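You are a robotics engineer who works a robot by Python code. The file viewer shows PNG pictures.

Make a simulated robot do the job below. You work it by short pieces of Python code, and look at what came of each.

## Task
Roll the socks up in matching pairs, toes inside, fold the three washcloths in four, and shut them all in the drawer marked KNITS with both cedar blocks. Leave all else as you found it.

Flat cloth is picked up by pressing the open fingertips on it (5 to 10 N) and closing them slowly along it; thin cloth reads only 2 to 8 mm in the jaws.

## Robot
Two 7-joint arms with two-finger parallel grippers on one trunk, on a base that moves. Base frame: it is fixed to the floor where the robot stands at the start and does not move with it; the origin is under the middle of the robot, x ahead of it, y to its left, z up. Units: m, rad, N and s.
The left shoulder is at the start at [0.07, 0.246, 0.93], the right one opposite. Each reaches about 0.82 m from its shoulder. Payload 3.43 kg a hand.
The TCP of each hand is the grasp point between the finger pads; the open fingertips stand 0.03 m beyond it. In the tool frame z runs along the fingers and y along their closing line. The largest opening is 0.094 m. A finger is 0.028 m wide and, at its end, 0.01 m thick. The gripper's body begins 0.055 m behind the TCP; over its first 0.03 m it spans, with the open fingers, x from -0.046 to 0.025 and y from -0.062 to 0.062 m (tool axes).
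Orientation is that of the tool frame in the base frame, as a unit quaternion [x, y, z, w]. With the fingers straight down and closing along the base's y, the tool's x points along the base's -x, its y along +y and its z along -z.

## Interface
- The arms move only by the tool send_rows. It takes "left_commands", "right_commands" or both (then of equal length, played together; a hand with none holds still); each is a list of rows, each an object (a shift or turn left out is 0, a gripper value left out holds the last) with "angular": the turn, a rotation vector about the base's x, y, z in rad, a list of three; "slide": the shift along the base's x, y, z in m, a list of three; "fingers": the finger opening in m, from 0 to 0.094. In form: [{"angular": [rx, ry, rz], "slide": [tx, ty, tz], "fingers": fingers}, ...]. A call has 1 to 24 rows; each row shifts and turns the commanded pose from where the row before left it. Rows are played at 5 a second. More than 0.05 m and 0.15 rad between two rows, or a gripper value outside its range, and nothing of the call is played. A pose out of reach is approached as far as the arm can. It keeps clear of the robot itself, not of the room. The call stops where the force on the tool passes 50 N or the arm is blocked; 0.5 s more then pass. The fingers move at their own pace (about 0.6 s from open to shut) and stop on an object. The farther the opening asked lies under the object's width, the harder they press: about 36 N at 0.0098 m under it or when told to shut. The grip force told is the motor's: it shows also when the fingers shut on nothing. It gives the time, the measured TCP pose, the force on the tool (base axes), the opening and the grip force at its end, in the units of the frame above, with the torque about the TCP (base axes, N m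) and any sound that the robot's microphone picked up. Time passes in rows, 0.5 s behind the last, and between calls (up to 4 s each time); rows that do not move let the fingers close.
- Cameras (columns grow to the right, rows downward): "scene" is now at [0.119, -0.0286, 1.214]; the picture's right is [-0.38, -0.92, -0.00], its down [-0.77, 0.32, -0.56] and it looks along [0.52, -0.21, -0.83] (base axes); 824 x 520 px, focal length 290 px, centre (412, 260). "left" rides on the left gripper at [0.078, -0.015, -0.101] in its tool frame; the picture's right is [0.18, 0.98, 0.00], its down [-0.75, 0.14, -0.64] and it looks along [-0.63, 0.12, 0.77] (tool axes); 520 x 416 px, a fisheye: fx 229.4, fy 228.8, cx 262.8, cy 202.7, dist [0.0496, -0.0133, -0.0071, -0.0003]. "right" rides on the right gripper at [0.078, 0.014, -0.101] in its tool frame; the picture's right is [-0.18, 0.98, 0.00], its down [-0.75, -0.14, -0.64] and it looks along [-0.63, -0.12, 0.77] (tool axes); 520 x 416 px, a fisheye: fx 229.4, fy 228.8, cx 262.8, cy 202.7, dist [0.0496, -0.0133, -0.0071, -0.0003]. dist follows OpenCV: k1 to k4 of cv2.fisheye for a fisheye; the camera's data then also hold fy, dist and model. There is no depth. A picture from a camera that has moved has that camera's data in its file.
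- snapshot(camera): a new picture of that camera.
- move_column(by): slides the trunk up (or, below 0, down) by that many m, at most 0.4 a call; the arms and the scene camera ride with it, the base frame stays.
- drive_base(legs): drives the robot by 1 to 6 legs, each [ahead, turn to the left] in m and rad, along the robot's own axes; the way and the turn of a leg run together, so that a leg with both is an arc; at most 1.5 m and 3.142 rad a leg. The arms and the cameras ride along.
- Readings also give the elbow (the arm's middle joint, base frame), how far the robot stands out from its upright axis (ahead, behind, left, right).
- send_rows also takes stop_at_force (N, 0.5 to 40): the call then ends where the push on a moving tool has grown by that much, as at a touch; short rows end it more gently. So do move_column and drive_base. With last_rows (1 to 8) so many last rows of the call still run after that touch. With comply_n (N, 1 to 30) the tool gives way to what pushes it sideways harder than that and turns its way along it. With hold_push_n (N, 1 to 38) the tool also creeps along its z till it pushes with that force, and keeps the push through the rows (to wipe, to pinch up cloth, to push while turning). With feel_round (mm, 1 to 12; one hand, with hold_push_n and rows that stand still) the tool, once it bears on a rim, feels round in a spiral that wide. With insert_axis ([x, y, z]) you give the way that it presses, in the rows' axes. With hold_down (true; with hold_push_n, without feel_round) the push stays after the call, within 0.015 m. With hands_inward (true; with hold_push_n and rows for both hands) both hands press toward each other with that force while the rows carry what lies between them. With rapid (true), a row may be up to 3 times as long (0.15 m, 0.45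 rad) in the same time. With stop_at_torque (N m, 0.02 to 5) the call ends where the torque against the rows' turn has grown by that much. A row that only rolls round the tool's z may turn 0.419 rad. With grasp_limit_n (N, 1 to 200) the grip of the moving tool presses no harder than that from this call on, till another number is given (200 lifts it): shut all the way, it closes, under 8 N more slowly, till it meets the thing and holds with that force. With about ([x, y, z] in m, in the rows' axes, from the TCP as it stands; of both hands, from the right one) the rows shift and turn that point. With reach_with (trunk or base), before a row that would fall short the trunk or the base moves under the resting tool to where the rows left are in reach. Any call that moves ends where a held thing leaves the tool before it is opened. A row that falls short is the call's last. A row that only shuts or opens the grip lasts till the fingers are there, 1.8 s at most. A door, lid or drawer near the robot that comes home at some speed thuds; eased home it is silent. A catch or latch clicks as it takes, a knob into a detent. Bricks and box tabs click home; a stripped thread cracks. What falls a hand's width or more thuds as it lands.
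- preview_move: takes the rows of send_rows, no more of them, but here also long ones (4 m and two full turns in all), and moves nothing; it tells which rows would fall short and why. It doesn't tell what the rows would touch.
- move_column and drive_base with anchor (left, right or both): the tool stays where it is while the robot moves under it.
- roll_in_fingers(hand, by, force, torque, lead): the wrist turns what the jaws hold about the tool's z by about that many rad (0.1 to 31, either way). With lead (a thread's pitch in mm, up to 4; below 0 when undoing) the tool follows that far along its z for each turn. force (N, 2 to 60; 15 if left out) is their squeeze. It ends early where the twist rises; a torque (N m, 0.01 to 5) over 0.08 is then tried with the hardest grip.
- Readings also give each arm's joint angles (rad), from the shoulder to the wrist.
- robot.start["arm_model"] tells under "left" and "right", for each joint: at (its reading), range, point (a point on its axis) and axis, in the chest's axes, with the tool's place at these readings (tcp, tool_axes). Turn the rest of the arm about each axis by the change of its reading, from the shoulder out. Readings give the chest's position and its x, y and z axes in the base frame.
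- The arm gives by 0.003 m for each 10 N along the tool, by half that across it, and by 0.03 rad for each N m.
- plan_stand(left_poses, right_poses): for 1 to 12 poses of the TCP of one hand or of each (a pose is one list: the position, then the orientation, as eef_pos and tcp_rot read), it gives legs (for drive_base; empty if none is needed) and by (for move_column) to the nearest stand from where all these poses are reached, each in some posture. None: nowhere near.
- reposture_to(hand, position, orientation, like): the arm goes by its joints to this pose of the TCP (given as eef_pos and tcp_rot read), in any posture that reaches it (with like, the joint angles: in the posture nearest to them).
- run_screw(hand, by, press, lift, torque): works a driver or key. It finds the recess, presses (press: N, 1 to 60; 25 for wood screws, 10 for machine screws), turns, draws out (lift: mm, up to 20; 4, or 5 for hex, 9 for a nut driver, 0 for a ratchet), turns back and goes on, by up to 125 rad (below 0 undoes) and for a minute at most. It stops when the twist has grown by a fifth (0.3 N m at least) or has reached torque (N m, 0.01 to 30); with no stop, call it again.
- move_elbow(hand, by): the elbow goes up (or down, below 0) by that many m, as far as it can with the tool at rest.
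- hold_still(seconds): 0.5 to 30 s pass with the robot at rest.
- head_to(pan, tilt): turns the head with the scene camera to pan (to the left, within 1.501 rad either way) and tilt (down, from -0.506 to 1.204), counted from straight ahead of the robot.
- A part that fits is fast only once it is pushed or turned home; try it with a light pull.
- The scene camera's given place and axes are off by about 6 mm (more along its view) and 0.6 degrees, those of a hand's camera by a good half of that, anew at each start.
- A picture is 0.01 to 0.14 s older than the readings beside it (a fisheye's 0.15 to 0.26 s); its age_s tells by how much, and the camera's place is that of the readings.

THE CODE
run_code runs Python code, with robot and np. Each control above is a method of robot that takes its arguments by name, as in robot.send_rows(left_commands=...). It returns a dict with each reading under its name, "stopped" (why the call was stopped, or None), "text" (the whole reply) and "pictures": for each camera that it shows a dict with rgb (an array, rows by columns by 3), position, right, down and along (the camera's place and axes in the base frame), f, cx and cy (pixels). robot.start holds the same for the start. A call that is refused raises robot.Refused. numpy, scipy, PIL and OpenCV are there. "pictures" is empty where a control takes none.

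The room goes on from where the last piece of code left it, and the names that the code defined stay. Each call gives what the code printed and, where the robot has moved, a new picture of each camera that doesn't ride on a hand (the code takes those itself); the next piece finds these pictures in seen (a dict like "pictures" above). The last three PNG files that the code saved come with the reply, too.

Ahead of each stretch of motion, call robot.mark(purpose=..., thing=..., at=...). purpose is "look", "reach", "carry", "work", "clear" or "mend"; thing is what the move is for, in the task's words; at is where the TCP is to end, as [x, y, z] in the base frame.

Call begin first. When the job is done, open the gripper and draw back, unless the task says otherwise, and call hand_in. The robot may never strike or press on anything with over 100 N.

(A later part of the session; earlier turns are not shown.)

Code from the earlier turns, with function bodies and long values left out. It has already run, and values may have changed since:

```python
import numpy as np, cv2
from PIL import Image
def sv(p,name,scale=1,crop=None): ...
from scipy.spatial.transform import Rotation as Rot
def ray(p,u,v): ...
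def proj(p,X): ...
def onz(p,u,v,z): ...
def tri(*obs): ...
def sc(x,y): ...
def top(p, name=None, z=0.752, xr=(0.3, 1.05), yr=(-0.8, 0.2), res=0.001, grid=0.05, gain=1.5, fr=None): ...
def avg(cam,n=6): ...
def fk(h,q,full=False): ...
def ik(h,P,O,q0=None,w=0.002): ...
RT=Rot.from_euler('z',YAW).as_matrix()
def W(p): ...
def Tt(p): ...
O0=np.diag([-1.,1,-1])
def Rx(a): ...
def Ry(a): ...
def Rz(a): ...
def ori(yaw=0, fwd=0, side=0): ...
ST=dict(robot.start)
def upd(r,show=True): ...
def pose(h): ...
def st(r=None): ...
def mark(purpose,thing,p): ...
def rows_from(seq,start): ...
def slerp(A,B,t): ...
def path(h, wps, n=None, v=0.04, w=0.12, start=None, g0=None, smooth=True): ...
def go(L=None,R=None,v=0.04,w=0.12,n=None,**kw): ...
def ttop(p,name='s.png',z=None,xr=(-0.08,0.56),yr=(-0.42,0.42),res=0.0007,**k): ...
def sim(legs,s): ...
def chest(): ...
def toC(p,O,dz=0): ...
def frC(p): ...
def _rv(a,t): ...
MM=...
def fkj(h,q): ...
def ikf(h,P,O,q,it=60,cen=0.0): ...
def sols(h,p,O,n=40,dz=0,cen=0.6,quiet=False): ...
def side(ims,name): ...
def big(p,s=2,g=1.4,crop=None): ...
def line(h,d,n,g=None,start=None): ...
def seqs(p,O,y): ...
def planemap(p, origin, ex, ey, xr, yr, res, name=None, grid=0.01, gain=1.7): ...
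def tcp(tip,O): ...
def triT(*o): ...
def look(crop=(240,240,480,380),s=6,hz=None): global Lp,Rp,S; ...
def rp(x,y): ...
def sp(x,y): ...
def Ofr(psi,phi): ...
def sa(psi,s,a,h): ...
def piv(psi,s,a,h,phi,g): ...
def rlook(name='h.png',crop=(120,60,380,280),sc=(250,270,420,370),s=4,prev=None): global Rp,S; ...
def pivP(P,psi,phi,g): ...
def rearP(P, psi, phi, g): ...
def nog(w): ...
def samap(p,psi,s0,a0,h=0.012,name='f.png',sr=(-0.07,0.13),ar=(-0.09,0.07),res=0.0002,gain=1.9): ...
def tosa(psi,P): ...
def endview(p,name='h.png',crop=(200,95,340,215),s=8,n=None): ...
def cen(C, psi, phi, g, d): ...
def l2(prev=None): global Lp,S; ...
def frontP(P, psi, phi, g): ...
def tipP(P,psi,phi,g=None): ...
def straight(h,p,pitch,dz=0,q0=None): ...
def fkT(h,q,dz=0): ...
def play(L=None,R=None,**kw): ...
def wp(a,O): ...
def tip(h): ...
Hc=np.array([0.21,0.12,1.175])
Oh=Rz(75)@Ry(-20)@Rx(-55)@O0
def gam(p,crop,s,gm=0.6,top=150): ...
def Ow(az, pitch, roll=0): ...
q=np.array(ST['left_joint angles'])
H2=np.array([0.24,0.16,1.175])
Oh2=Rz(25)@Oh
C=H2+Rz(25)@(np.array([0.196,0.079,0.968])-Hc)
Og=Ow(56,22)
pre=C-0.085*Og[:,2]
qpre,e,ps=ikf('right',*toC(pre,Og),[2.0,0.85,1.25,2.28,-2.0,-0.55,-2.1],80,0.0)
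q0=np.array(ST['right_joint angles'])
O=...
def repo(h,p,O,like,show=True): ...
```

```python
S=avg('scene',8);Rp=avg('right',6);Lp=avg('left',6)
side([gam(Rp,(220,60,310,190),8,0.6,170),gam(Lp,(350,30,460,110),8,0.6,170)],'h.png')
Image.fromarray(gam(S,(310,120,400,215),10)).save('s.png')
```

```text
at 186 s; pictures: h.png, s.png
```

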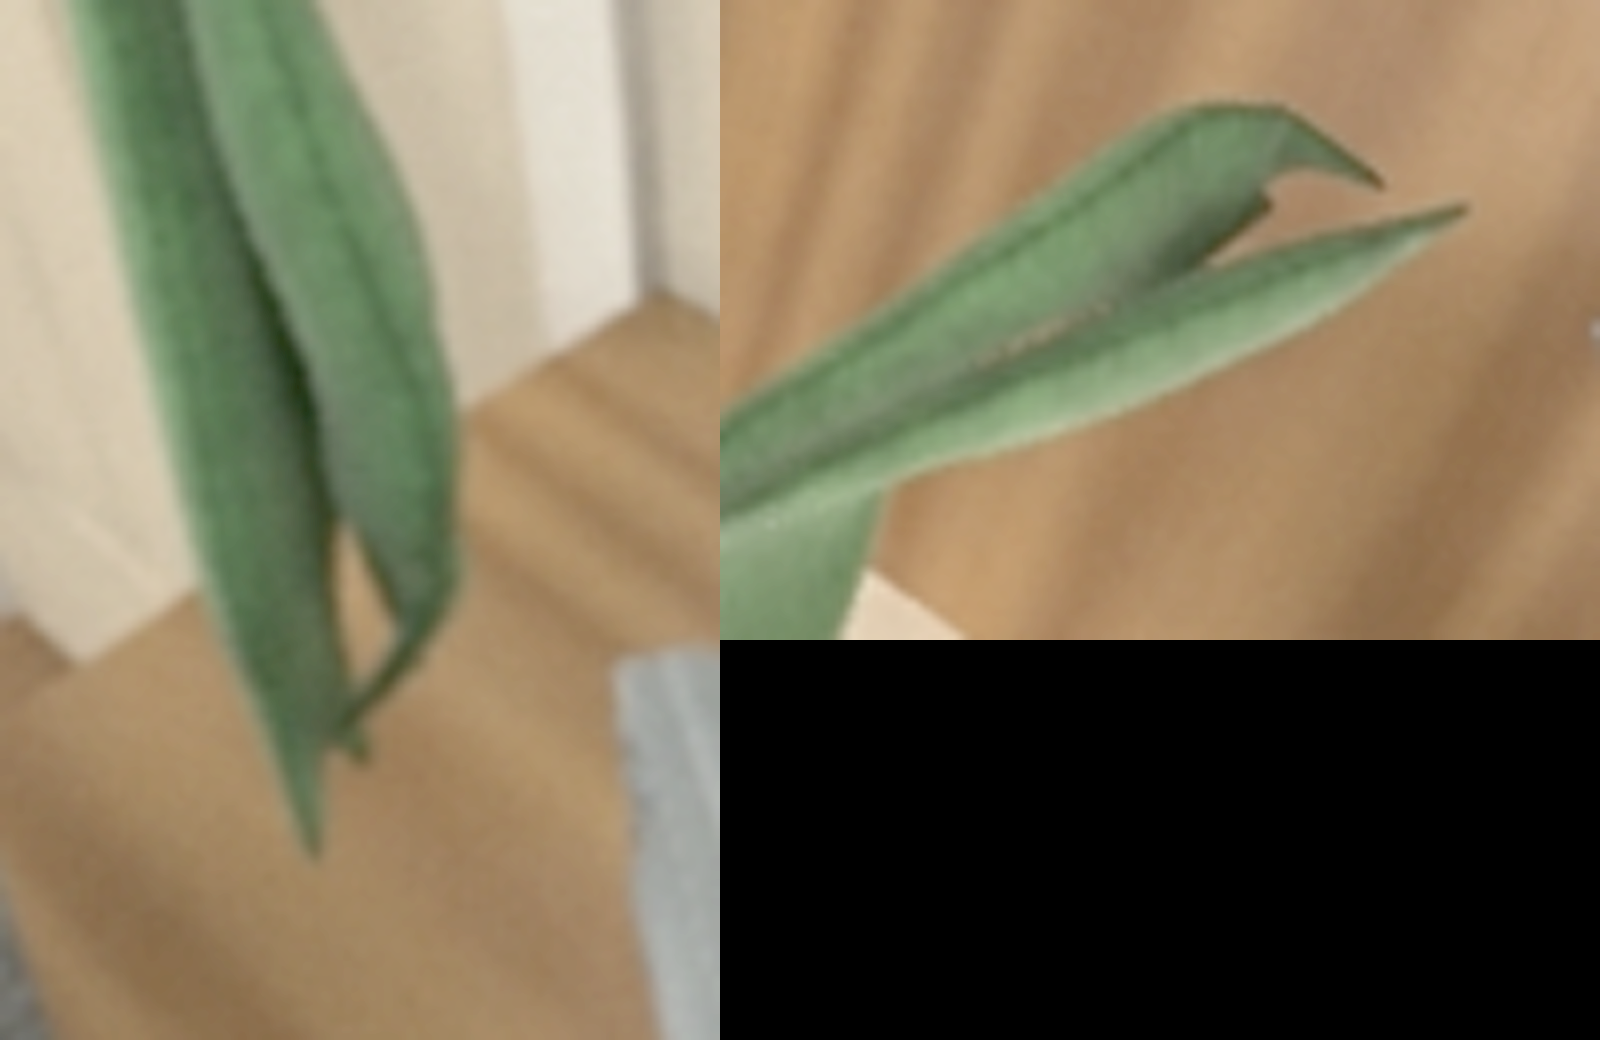

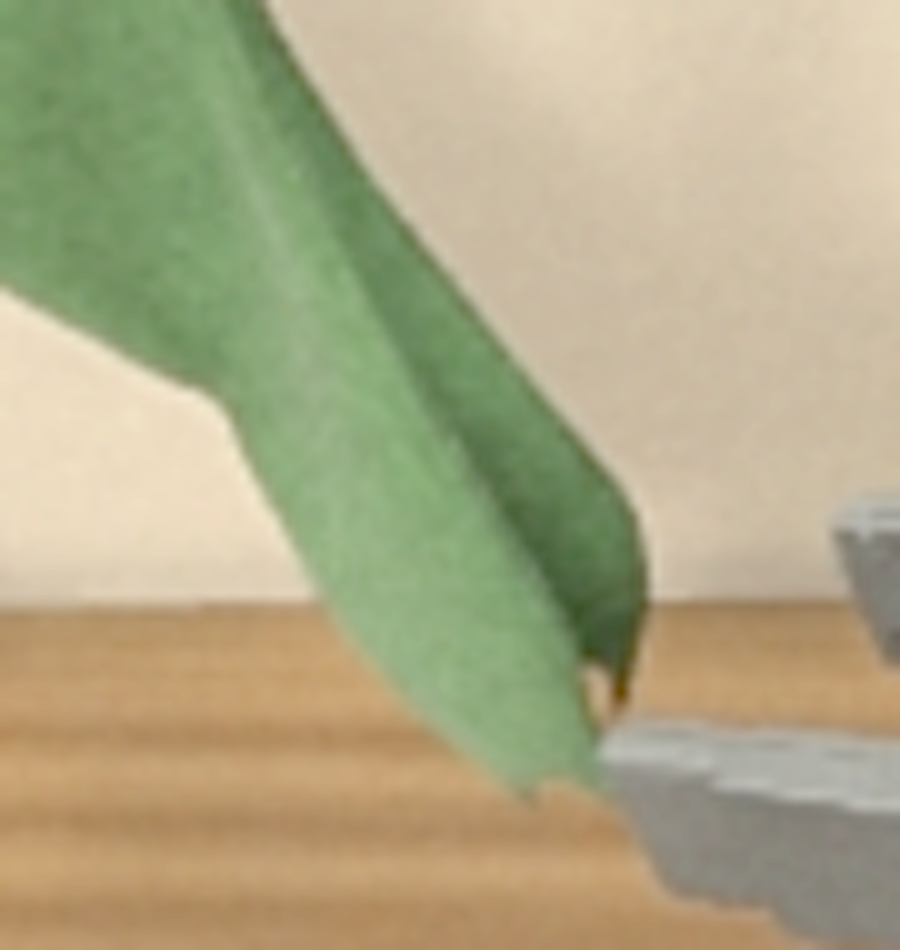

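```python
p,O=pose('right')
def rel(X): return (O.T@(X-p)).round(4)
A1=triT((Rp,220+315/8-.5,60+858/8-.5),(Lp,350+(1468-720)/8-.5,30+208/8-.5)); print('A instep',A1,rel(A1[0]))
B1=triT((Rp,220+335/8-.5,60+740/8-.5),(Lp,350+(1383-720)/8-.5,30+187/8-.5),(S,310+61.8-.5,120+71-.5)); print('B instep',B1,rel(B1[0]))
A2=triT((Rp,220+365/8-.5,60+765/8-.5),(S,310+53-.5,120+80-.5)); print('A sole',A2,rel(A2[0]))
B2=triT((Rp,220+400/8-.5,60+650/8-.5),(Lp,350+(1272-720)/8-.5,30+205/8-.5)); print('B sole',B2,rel(B2[0]))
im=planemap(S,p,-O[:,2],-O[:,0],(-0.2,0.0),(-0.16,0.05),0.0003,'s.png',gain=2.2)
```

```text
A instep (array([0.2261, 0.1031, 0.9533]), [0.0004, 0.0004]) [-0.0215 -0.0075  0.0704]
B instep (array([0.2342, 0.1051, 0.9618]), [0.0024, 0.0021, 0.0032]) [-0.0113 -0.0019  0.0729]
A sole (array([0.245 , 0.1251, 0.9288]), [0.0025, 0.0025]) [-0.0333 -0.004   0.1064]
B sole (array([0.2513, 0.1186, 0.955 ]), [0.0008, 0.0008]) [-0.0097  0.0047  0.0947]
at 186 s; pictures: s.png
```

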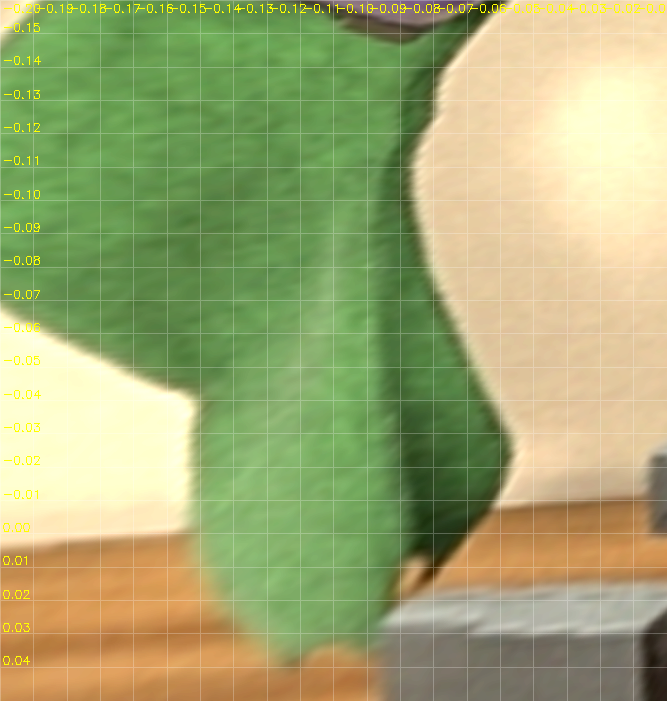

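```python
p,O=pose('right'); Cg=p+O@[0.001,-0.002,0.090]
Og=Ow(56,29); pg=Cg+0.011*Og[:,2]; print(Cg,pg)
mark('reach','toes of the green socks',pg)
a=path('right',[(pg,Og,None)],v=0.025,w=0.06)
a=nog(a)+[(pg,Og,g) for g in (0.035,0.02,0.008,0.0,0.0)]
play(R=a)
look(crop=(270,60,500,260),s=4)
```

```text
[0.24557077 0.12208198 0.9667555 ] [0.25095066 0.130058   0.9614226 ]
["right joints allow a turn about the tool's z of: [5.585, -1.92]"]
  L [0.2169 0.1502 1.1908] z [ 0.77  0.33 -0.54] y [-0.62  0.18 -0.77] gap 0.0064 gF 14.3 F [-2.2, -0.6, 0.6] q [ 2.66  0.51  1.27  1.88  0.87  2.02 -1.07]
  R [0.2518 0.1297 0.9613] z [ 0.49  0.73 -0.49] y [ 0.83 -0.56  0.  ] gap 0.0081 gF 36.4 F [-0.1, 1.7, -0.3] q [ 1.98  0.48  1.24  1.95 -2.02 -0.51 -2.  ]
at 189 s; pictures: scene, h.png, s.png
```

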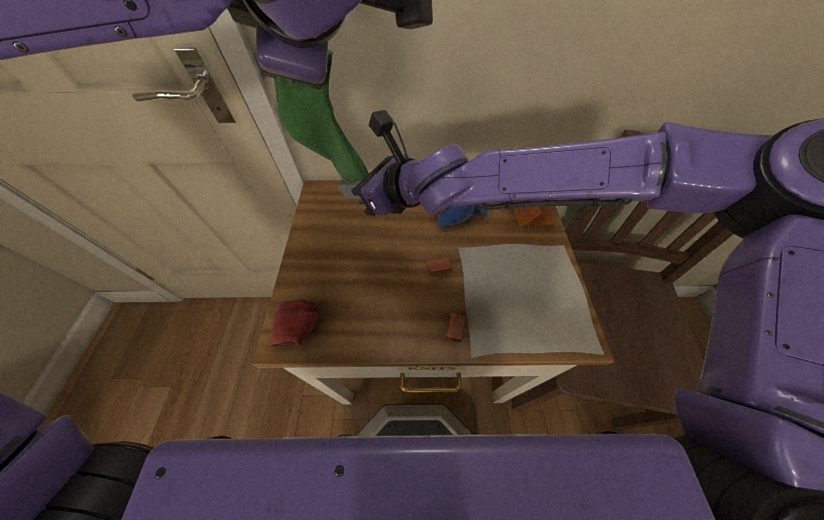

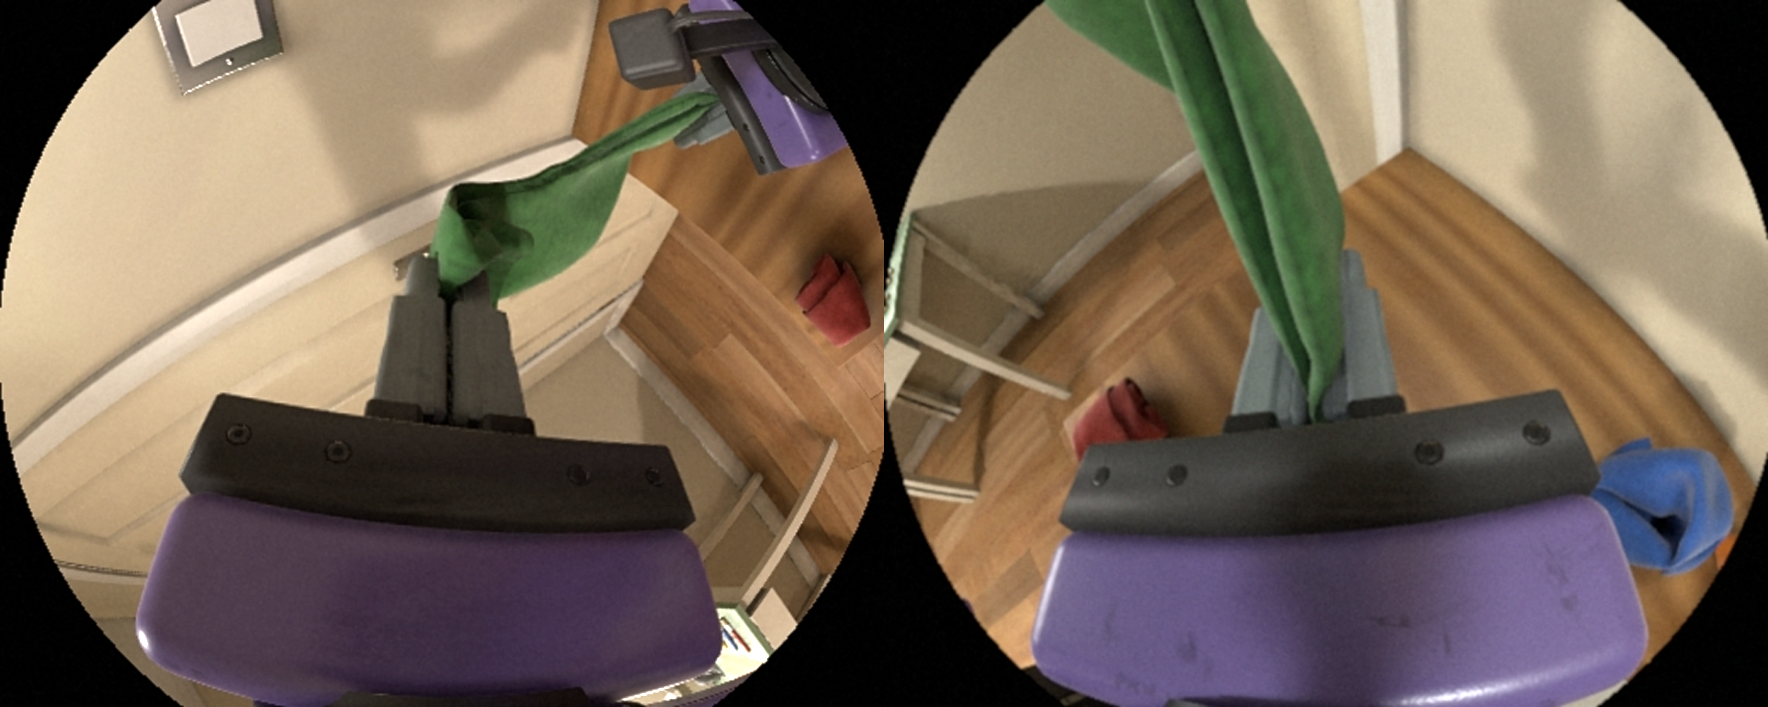

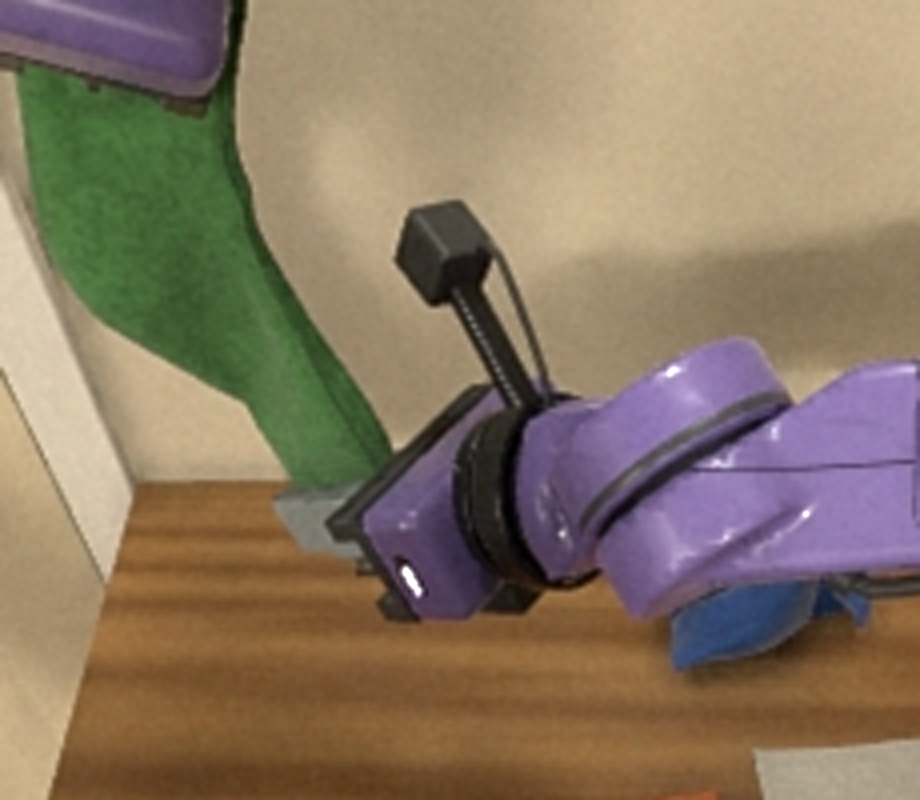

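```python
for pp in ([0.24,0.09,1.0],[0.27,0.10,1.0],[0.24,0.06,1.0]):
  for pit in (0,10,20,30):
    x,e=straight('right',pp,pit); P,O,ps=fkT('right',np.r_[x,0,0,0])
    # level sum
    lv=np.arctan2(O[2,1],O[2,0])
    print(pp,pit,x.round(2),round(e,4),'az',round(np.degrees(np.arctan2(O[1,2],O[0,2]))),'cam-up sum',round(lv,2),round(lv-2*np.pi,2),'elbow',ps[3].round(2))
q=np.array(ST['left_joint angles'])
for tp,O in (([0.11,0.17,1.09],Rz(80)@Ry(-10)@Rx(-20)@O0),([0.10,0.17,1.06],Rz(70)@O0),([0.09,0.17,1.04],Rz(60)@O0),([0.08,0.22,1.06],Rz(50)@O0)):
    qq,e,ps=ikf('left',*toC(tcp(tp,O),O),q,80,0.3); print(tp,qq.round(2),round(e,4),frC(ps[3]).round(2),frC(ps[5]).round(2))
```

```text
[0.24, 0.09, 1.0] 0 [1.45 0.78 1.62 2.02] 0.0 az 71 cam-up sum 1.47 -4.81 elbow [ 0.04 -0.39  1.  ]
[0.24, 0.09, 1.0] 10 [1.86 0.74 1.28 2.02] 0.0 az 70 cam-up sum 1.72 -4.56 elbow [ 0.04 -0.39  1.09]
[0.24, 0.09, 1.0] 20 [2.22 0.61 1.   2.02] 0.0 az 67 cam-up sum 1.99 -4.29 elbow [ 0.02 -0.36  1.17]
[0.24, 0.09, 1.0] 30 [2.54 0.38 0.78 2.02] 0.0 az 60 cam-up sum 2.35 -3.94 elbow [-0.01 -0.3   1.24]
[0.27, 0.1, 1.0] 0 [1.45 0.71 1.62 1.91] 0.0 az 69 cam-up sum 1.48 -4.81 elbow [ 0.05 -0.38  1.  ]
[0.27, 0.1, 1.0] 10 [1.84 0.67 1.29 1.91] 0.0 az 68 cam-up sum 1.73 -4.55 elbow [ 0.05 -0.37  1.09]
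[0.27, 0.1, 1.0] 20 [2.19 0.54 1.   1.91] 0.0 az 65 cam-up sum 2.02 -4.27 elbow [ 0.04 -0.34  1.17]
[0.27, 0.1, 1.0] 30 [2.5  0.3  0.77 1.91] 0.0 az 57 cam-up sum 2.4 -3.89 elbow [-0.   -0.28  1.24]
[0.24, 0.06, 1.0] 0 [1.44 0.88 1.63 2.08] 0.0 az 68 cam-up sum 1.47 -4.81 elbow [ 0.02 -0.42  1.  ]
[0.24, 0.06, 1.0] 10 [1.89 0.84 1.25 2.08] 0.0 az 68 cam-up sum 1.71 -4.57 elbow [ 0.02 -0.41  1.09]
[0.24, 0.06, 1.0] 20 [2.27 0.7  0.94 2.08] 0.0 az 65 cam-up sum 1.98 -4.3 elbow [ 0.01 -0.38  1.17]
[0.24, 0.06, 1.0] 30 [2.58 0.46 0.73 2.08] 0.0 az 58 cam-up sum 2.32 -3.96 elbow [-0.02 -0.32  1.24]
[0.11, 0.17, 1.09] [ 2.47  0.78  1.55  2.09  1.25  2.24 -1.26] 0.0 [-0.04  0.46  1.21] [0.03 0.15 1.29]
[0.1, 0.17, 1.06] [ 2.4   0.79  1.45  1.97  1.5   2.22 -1.49] 0.0 [-0.03  0.47  1.19] [0.1  0.17 1.28]
[0.09, 0.17, 1.04] [ 2.37  0.83  1.46  2.05  1.51  2.17 -1.59] 0.0 [-0.03  0.47  1.18] [0.09 0.17 1.26]
[0.08, 0.22, 1.06] [ 2.45  0.97  1.44  2.07  1.44  2.34 -1.96] 0.0 [-0.06  0.5   1.17] [0.08 0.22 1.28]
at 189 s; pictures: none, as the robot has not moved
```

```python
pR,OR0=pose('right'); pL,OL0=pose('left')
pw=np.array([0.27,0.10,1.0]); Owd=Ow(68,10,25)
OLd=Rz(80)@Ry(-10)@Rx(-20)@O0
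toe0=pR-0.011*OR0[:,2]; r0=tip('left')-toe0; r1=np.array([-0.165,0.075,0.075])
n=10; Ls=[];Rs=[]
wt=np.ones(n);wt[0]=wt[-1]=0.5;ss=np.cumsum(wt)/wt.sum()
for s in ss:
    O=slerp(OR0,Owd,s); p=pR+(pw-pR)*s; toe=p-0.011*O[:,2]
    d=r0/np.linalg.norm(r0)*(1-s)+r1/np.linalg.norm(r1)*s; d/=np.linalg.norm(d)
    Lr=np.linalg.norm(r0)-0.003*min(1,s*5)-0.015*s**2
    Ol=slerp(OL0,OLd,s); Ls.append((tcp(toe+d*Lr,Ol),Ol,None)); Rs.append((p,O,None))
print(Ls[-1][0]+0.03*OLd[:,2])
play(L=Ls,R=Rs,preview=True)
mark('work','green socks',pw)
play(L=Ls,R=Rs)
look(crop=(230,60,500,300),s=4)
```

```text
[0.10321059 0.16392471 1.07587892]
every row is in reach
["left joints allow a turn about the tool's z of: [1.745, -4.538]", "right joints allow a turn about the tool's z of: [5.585, -1.745]"]
  L [0.0915 0.1611 1.1041] z [ 0.37  0.1  -0.92] y [-0.91  0.22 -0.34] gap 0.0064 gF 14.4 F [-1.5, 0.4, 2.0] q [ 2.54  0.78  1.48  2.14  1.34  2.13 -1.17]
  R [0.2691 0.0999 1.0002] z [ 0.37  0.91 -0.17] y [ 0.81 -0.41 -0.42] gap 0.0081 gF 36.3 F [-0.7, 1.1, -1.1] q [ 1.79  0.68  1.34  1.92 -2.11 -0.04 -2.01]
at 192 s; pictures: scene, h.png, s.png
```

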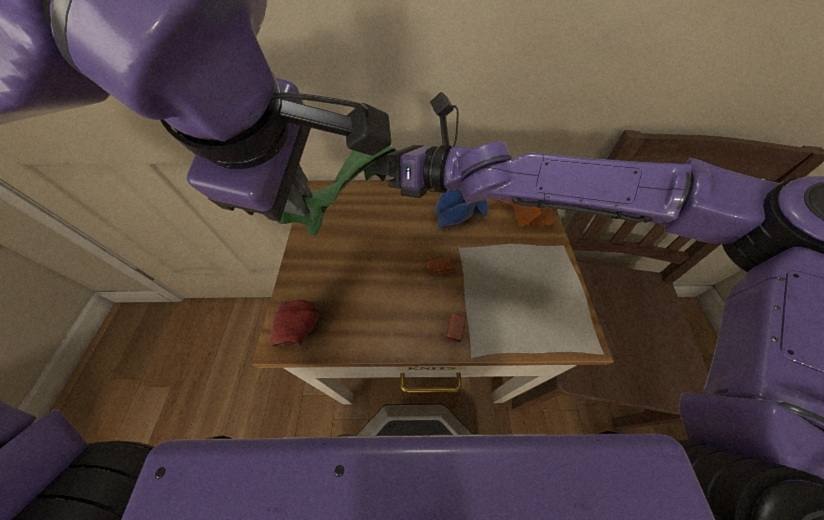

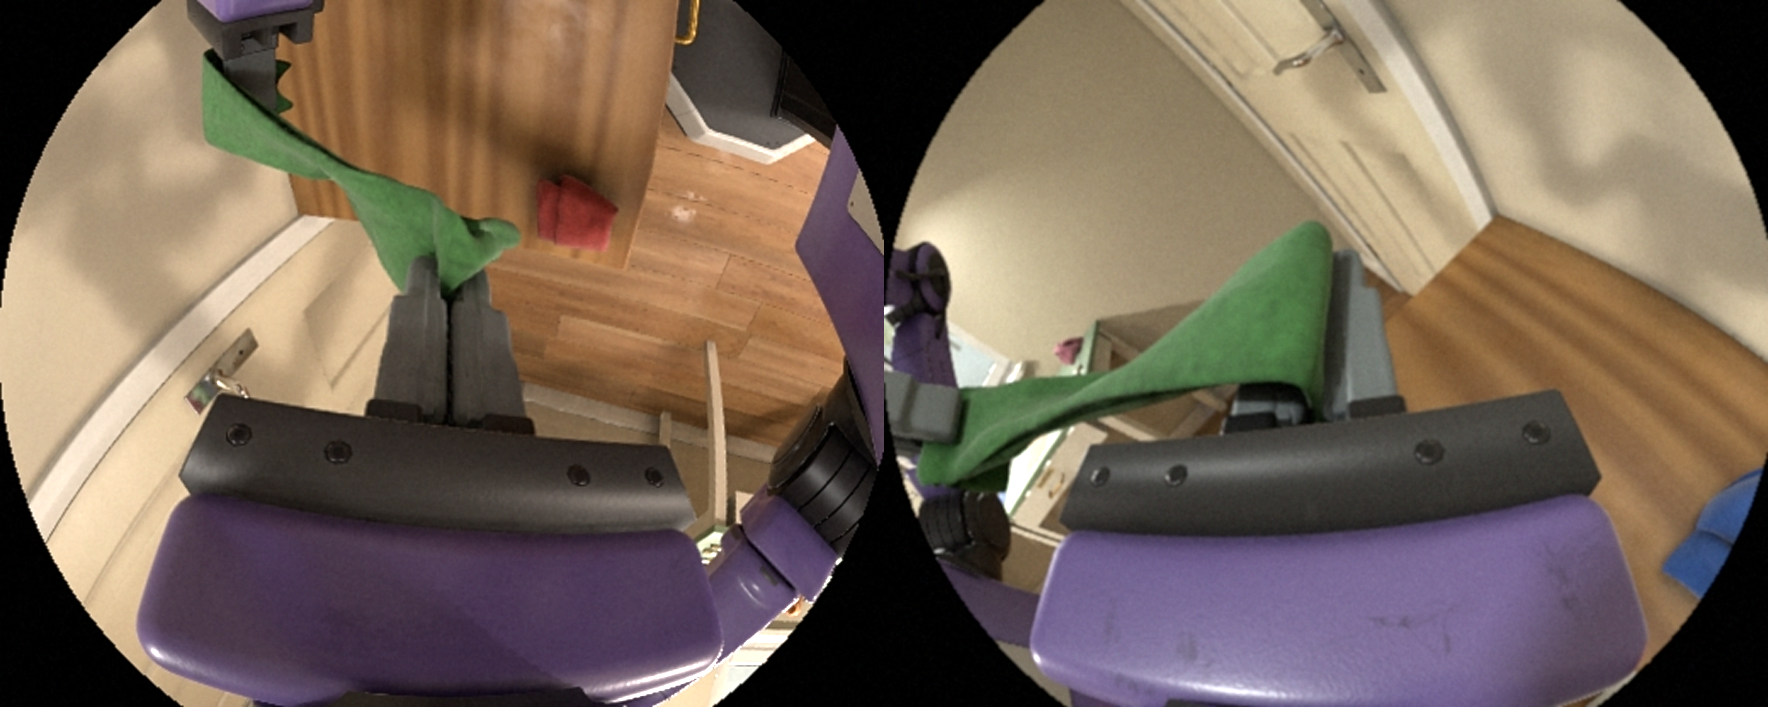

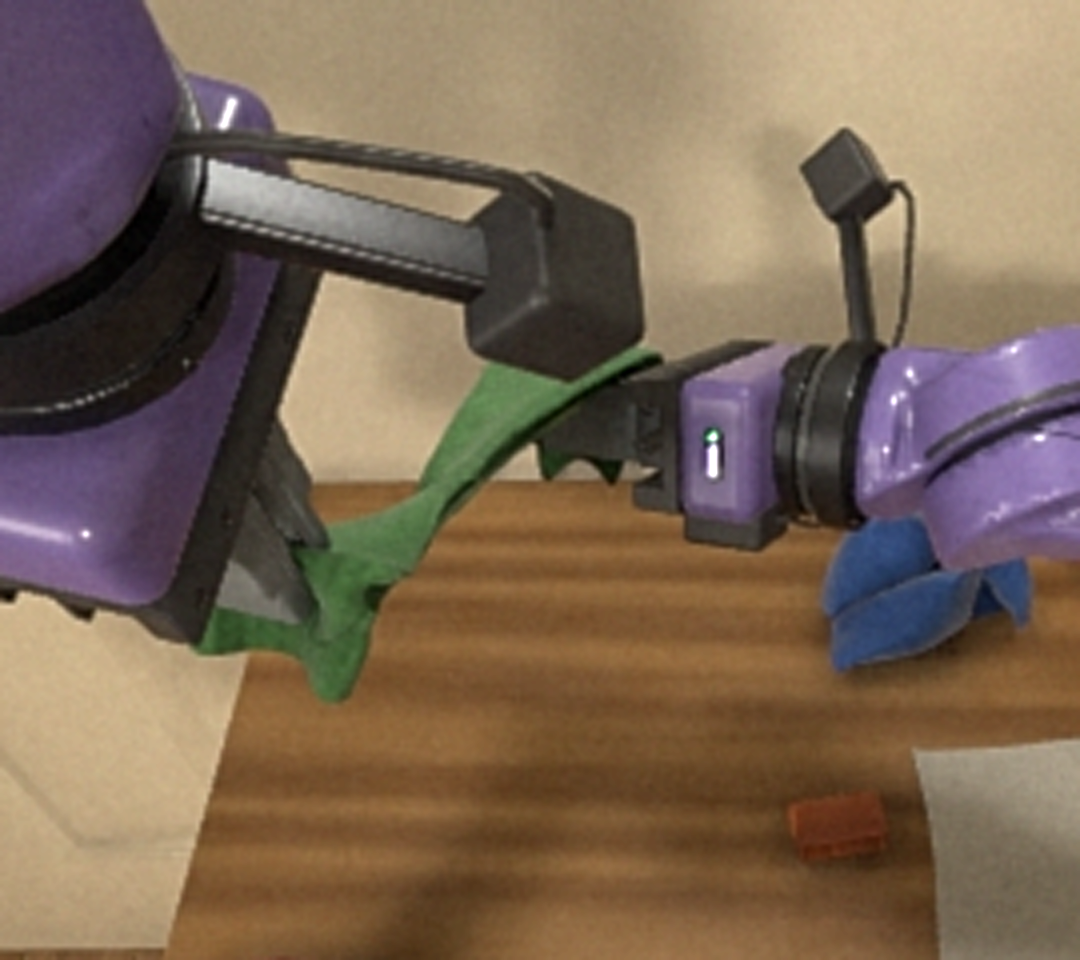

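```python
pL,OL0=pose('left')
p1=pL+[0.012,-0.004,-0.02]
pwait=tcp([0.22,0.25,1.09],ori(68))
mark('clear','green socks',pwait)
a=[(pL+(p1-pL)*t,OL0,g) for t,g in ((0.3,0.0),(0.7,0.02),(1,0.045),(1,0.06))]
a+=path('left',[(p1+[0.01,0.03,0.025],OL0,0.06),(pwait,ori(68),0.08)],start=(p1,OL0),g0=0.06,v=0.035,w=0.1)
play(L=a)
robot.hold_still(seconds=0.8)
def wlook(prev=None,sc=(310,110,460,270),s=6):
    global S,Rp
    S=avg('scene',6);Rp=avg('right',4)
    a=gam(S,sc,s,0.65,170); side(([prev] if prev is not None else [])+[a],'s.png'); Image.fromarray(gam(Rp,(60,40,460,300),3,0.7,200)).save('h.png'); return a
w0=wlook()
```

```text
["left joints allow a turn about the tool's z of: [0.873, -5.236]"]
  L [0.2205 0.2499 1.1194] z [-0.  0. -1.] y [-0.93  0.37  0.  ] gap 0.0783 gF 0.0 F [-1.6, 0.5, 0.4] q [ 2.48  0.71  1.15  1.52  1.37  2.31 -2.05]
  R [0.269 0.1   1.   ] z [ 0.37  0.91 -0.17] y [ 0.81 -0.41 -0.42] gap 0.0081 gF 36.0 F [-0.6, 1.0, -0.7] q [ 1.79  0.68  1.34  1.92 -2.11 -0.04 -2.01]
at 197 s; pictures: scene, s.png, h.png
```

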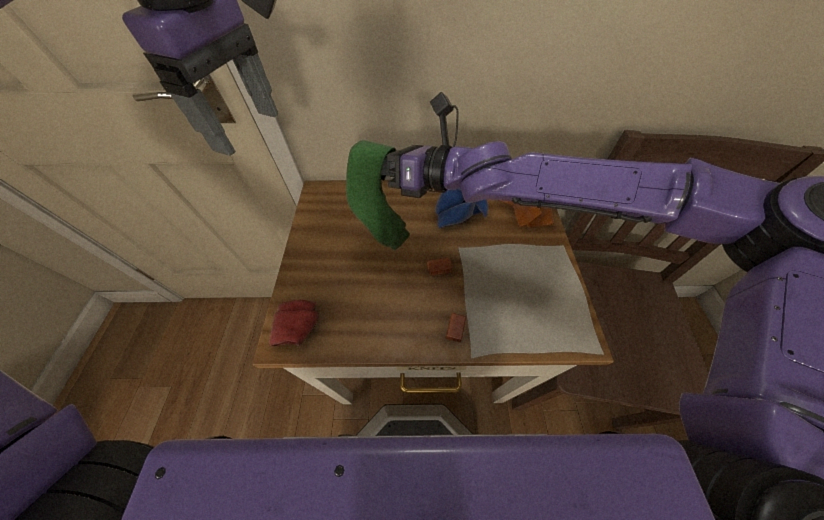

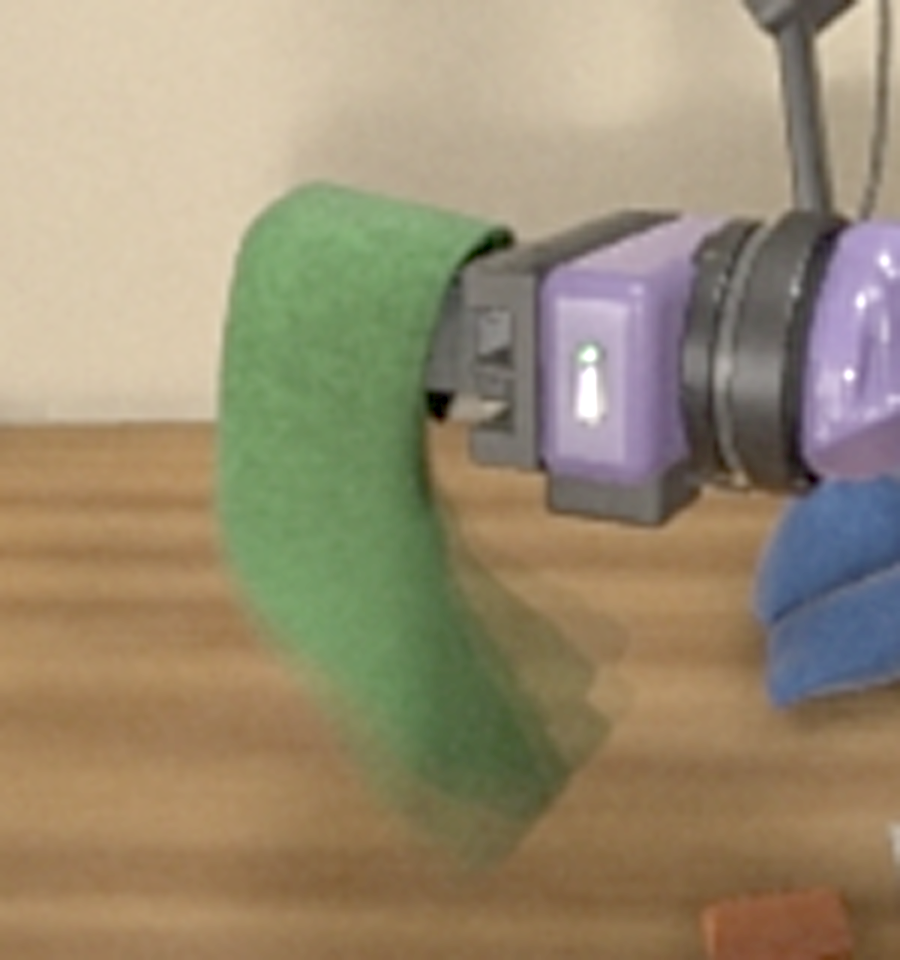

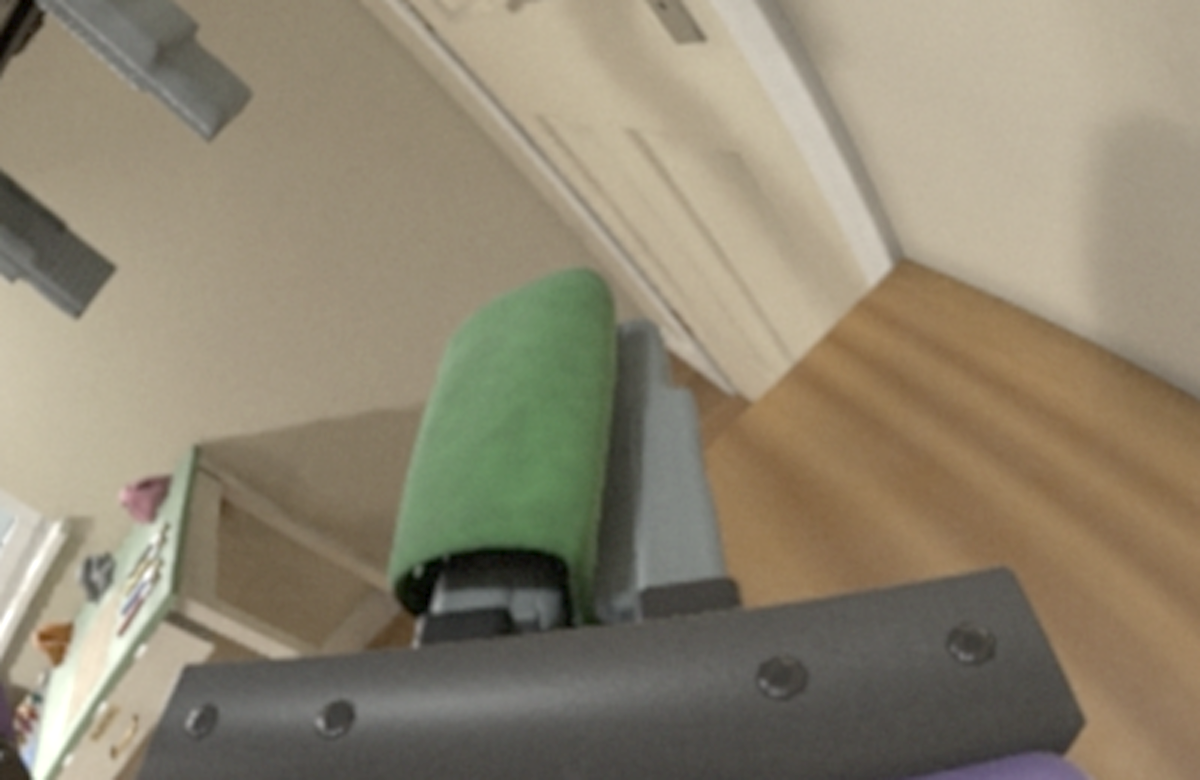

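```python
def wind(sm,p,pitch,q7=None):
    q=np.array(ST['right_joint angles'])
    x,e=straight('right',p,pitch,q0=q[:4]); q7=sm/2 if q7 is None else q7
    qq=np.r_[x,sm-q7,0,q7]; P,O,ps=fkT('right',qq)
    return repo('right',P,O,qq)
mark('work','green socks',[0.27,0.10,1.0])
r=wind(-0.9,[0.27,0.10,1.0],12)
w1=wlook()
```

```text
Traceback (most recent call last):
  File "code83", line 7, in <module>
    r=wind(-0.9,[0.27,0.10,1.0],12)
  File "code83", line 5, in wind
    return repo('right',P,O,qq)
  File "code76", line 9, in repo
    r=robot.reposture_to(hand=h,position=[float(x) for x in W(p)],orientation=[float(x) for x in Rot.from_matrix(RT@O).as_quat()],like=[float(x) for x in like])
Refused: it found no way there; nothing moved
at 197 s; pictures: scene
```

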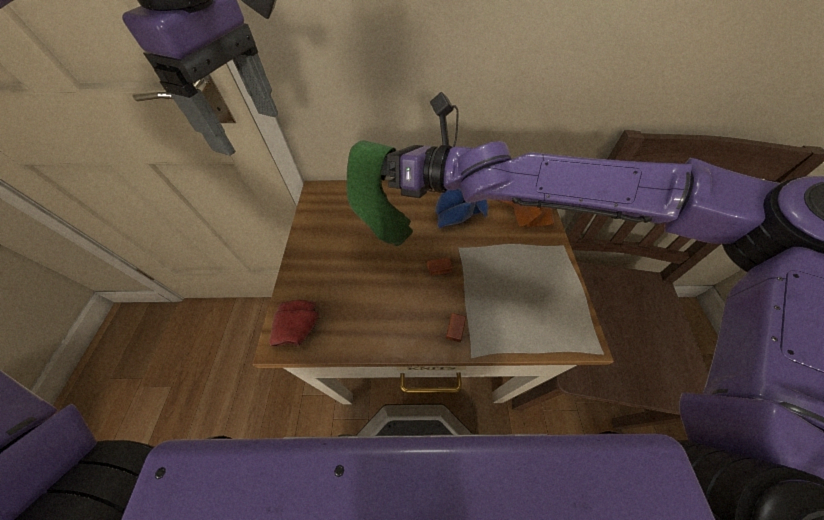

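```python
def rollrows(h,ang,step=0.3):
    z=Rot.from_quat(ST[h+'_tcp_rot']).as_matrix()[:,2]
    n=int(np.ceil(abs(ang)/step))+1; wt=np.ones(n); wt[0]=wt[-1]=0.5; wt*=ang/wt.sum()
    return [{'angular':[float(x) for x in z*a]} for a in wt]
rows=rollrows('right',3.2)
print(robot.preview_move(right_commands=rollrows('right',8.0,0.4))['text'])
r=upd(robot.send_rows(right_commands=rows))
w1=wlook()
```

```text
right hand would fall short: row 15, 16, 17, 18, 19, 20, 21 (row 15: joint 3, 7 at its end (1 is at the shoulder); short by 0.001 m and 0.105 rad; another posture of the arm reaches the last pose; with reach_with the robot looks for a place from which the rows are in reach)
["right joints allow a turn about the tool's z of: [2.269, -4.887]"]
  L [0.2206 0.2493 1.1192] z [-0.  0. -1.] y [-0.93  0.37  0.  ] gap 0.0783 gF 0.1 F [-2.1, 0.2, 0.3] q [ 2.48  0.71  1.15  1.52  1.38  2.31 -2.05]
  R [0.2694 0.1003 0.9995] z [ 0.38  0.91 -0.17] y [-0.78  0.41  0.47] gap 0.0081 gF 36.6 F [-0.1, 1.1, -1.8] q [ 1.39  0.68  1.78  1.92 -1.69 -0.35  0.68]
at 202 s; pictures: scene, s.png, h.png
```

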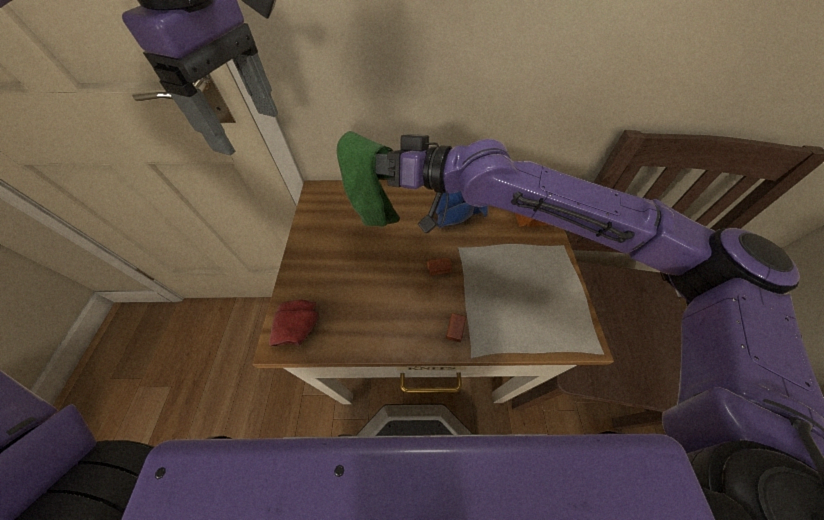

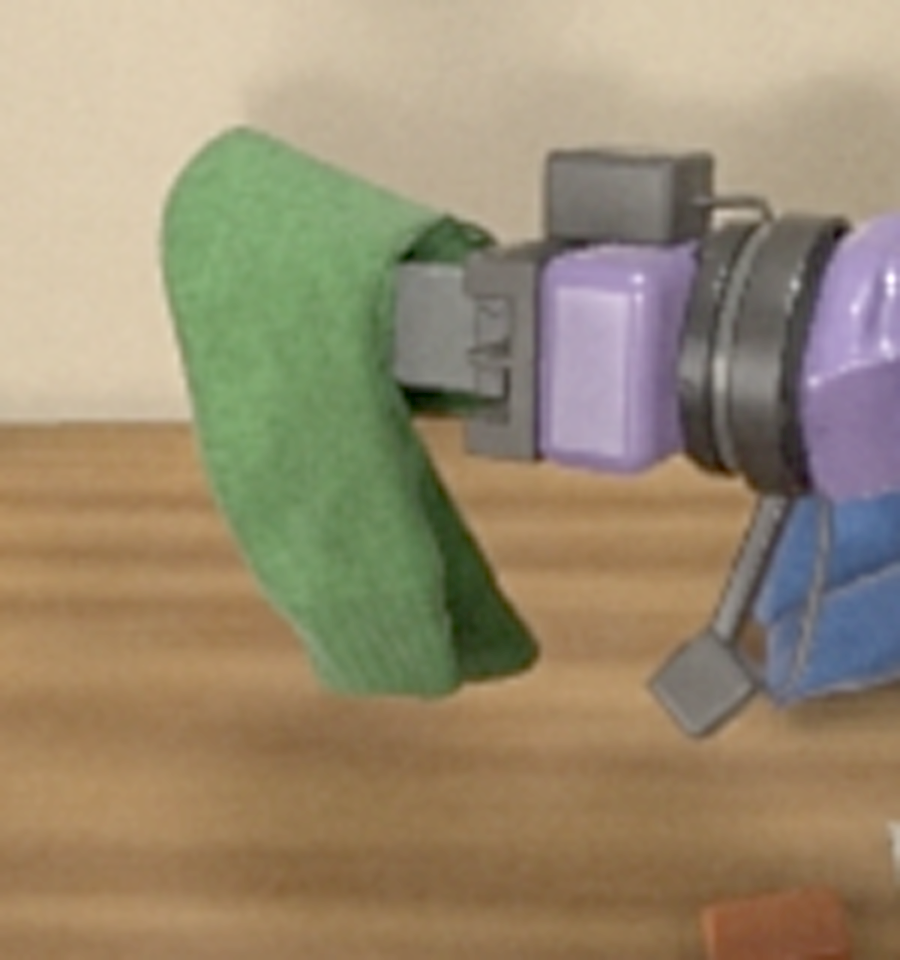

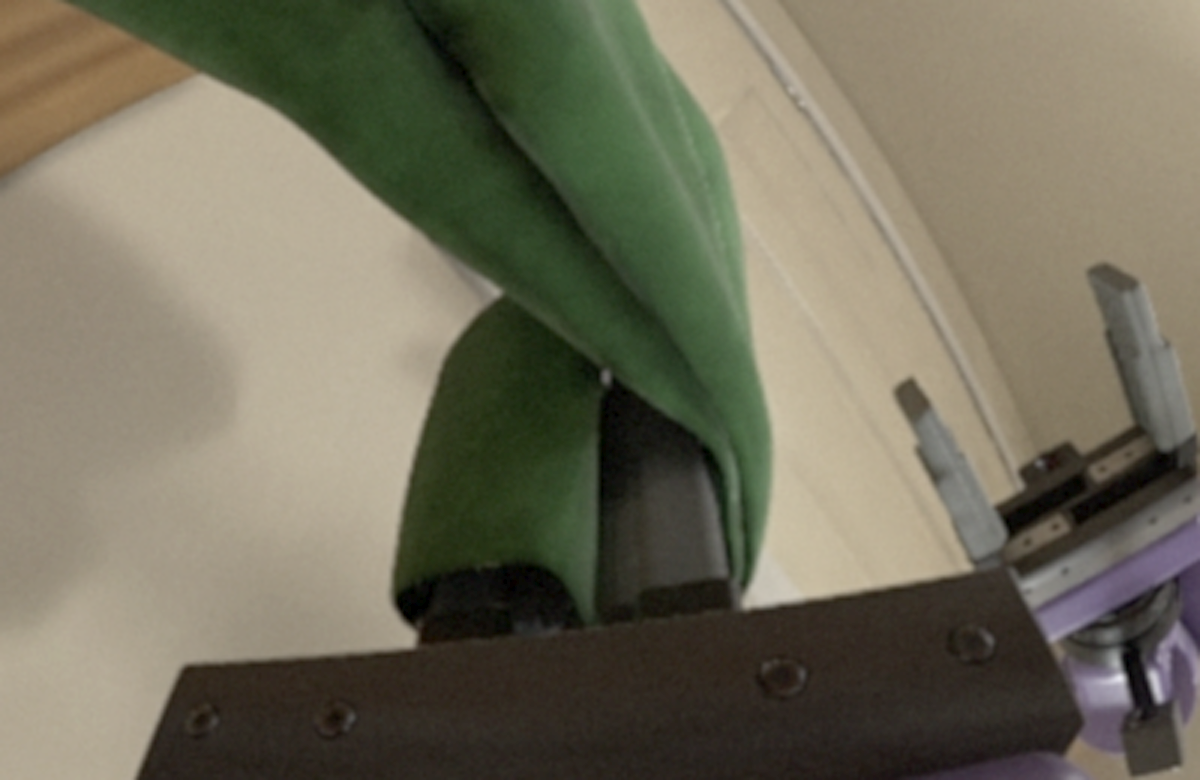

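```python
for sm,q7 in ((0.6,1.6),(0.0,1.3),(-0.5,1.0),(-1.0,0.6)):
    try:
        r=wind(sm,[0.27,0.10,1.0],12,q7=q7); print('ok',sm); break
    except robot.Refused as e: print(sm,e)
w2=wlook()
```

```text
L [0.2207 0.2496 1.12  ] z [-0.  0. -1.] y [-0.93  0.37  0.  ] gap 0.0783 gF 0.0 F [-1.5, -0.1, 0.5] q [ 2.48  0.71  1.15  1.52  1.38  2.31 -2.05]
  R [0.2703 0.0999 0.9998] z [ 0.37  0.91 -0.21] y [0.42 0.04 0.91] gap 0.0078 gF 36.2 F [-0.4, 0.7, -1.2] q [ 1.9   0.65  1.24  1.9  -0.97 -0.01  1.57]
ok 0.6
at 205 s; pictures: scene, s.png, h.png
```

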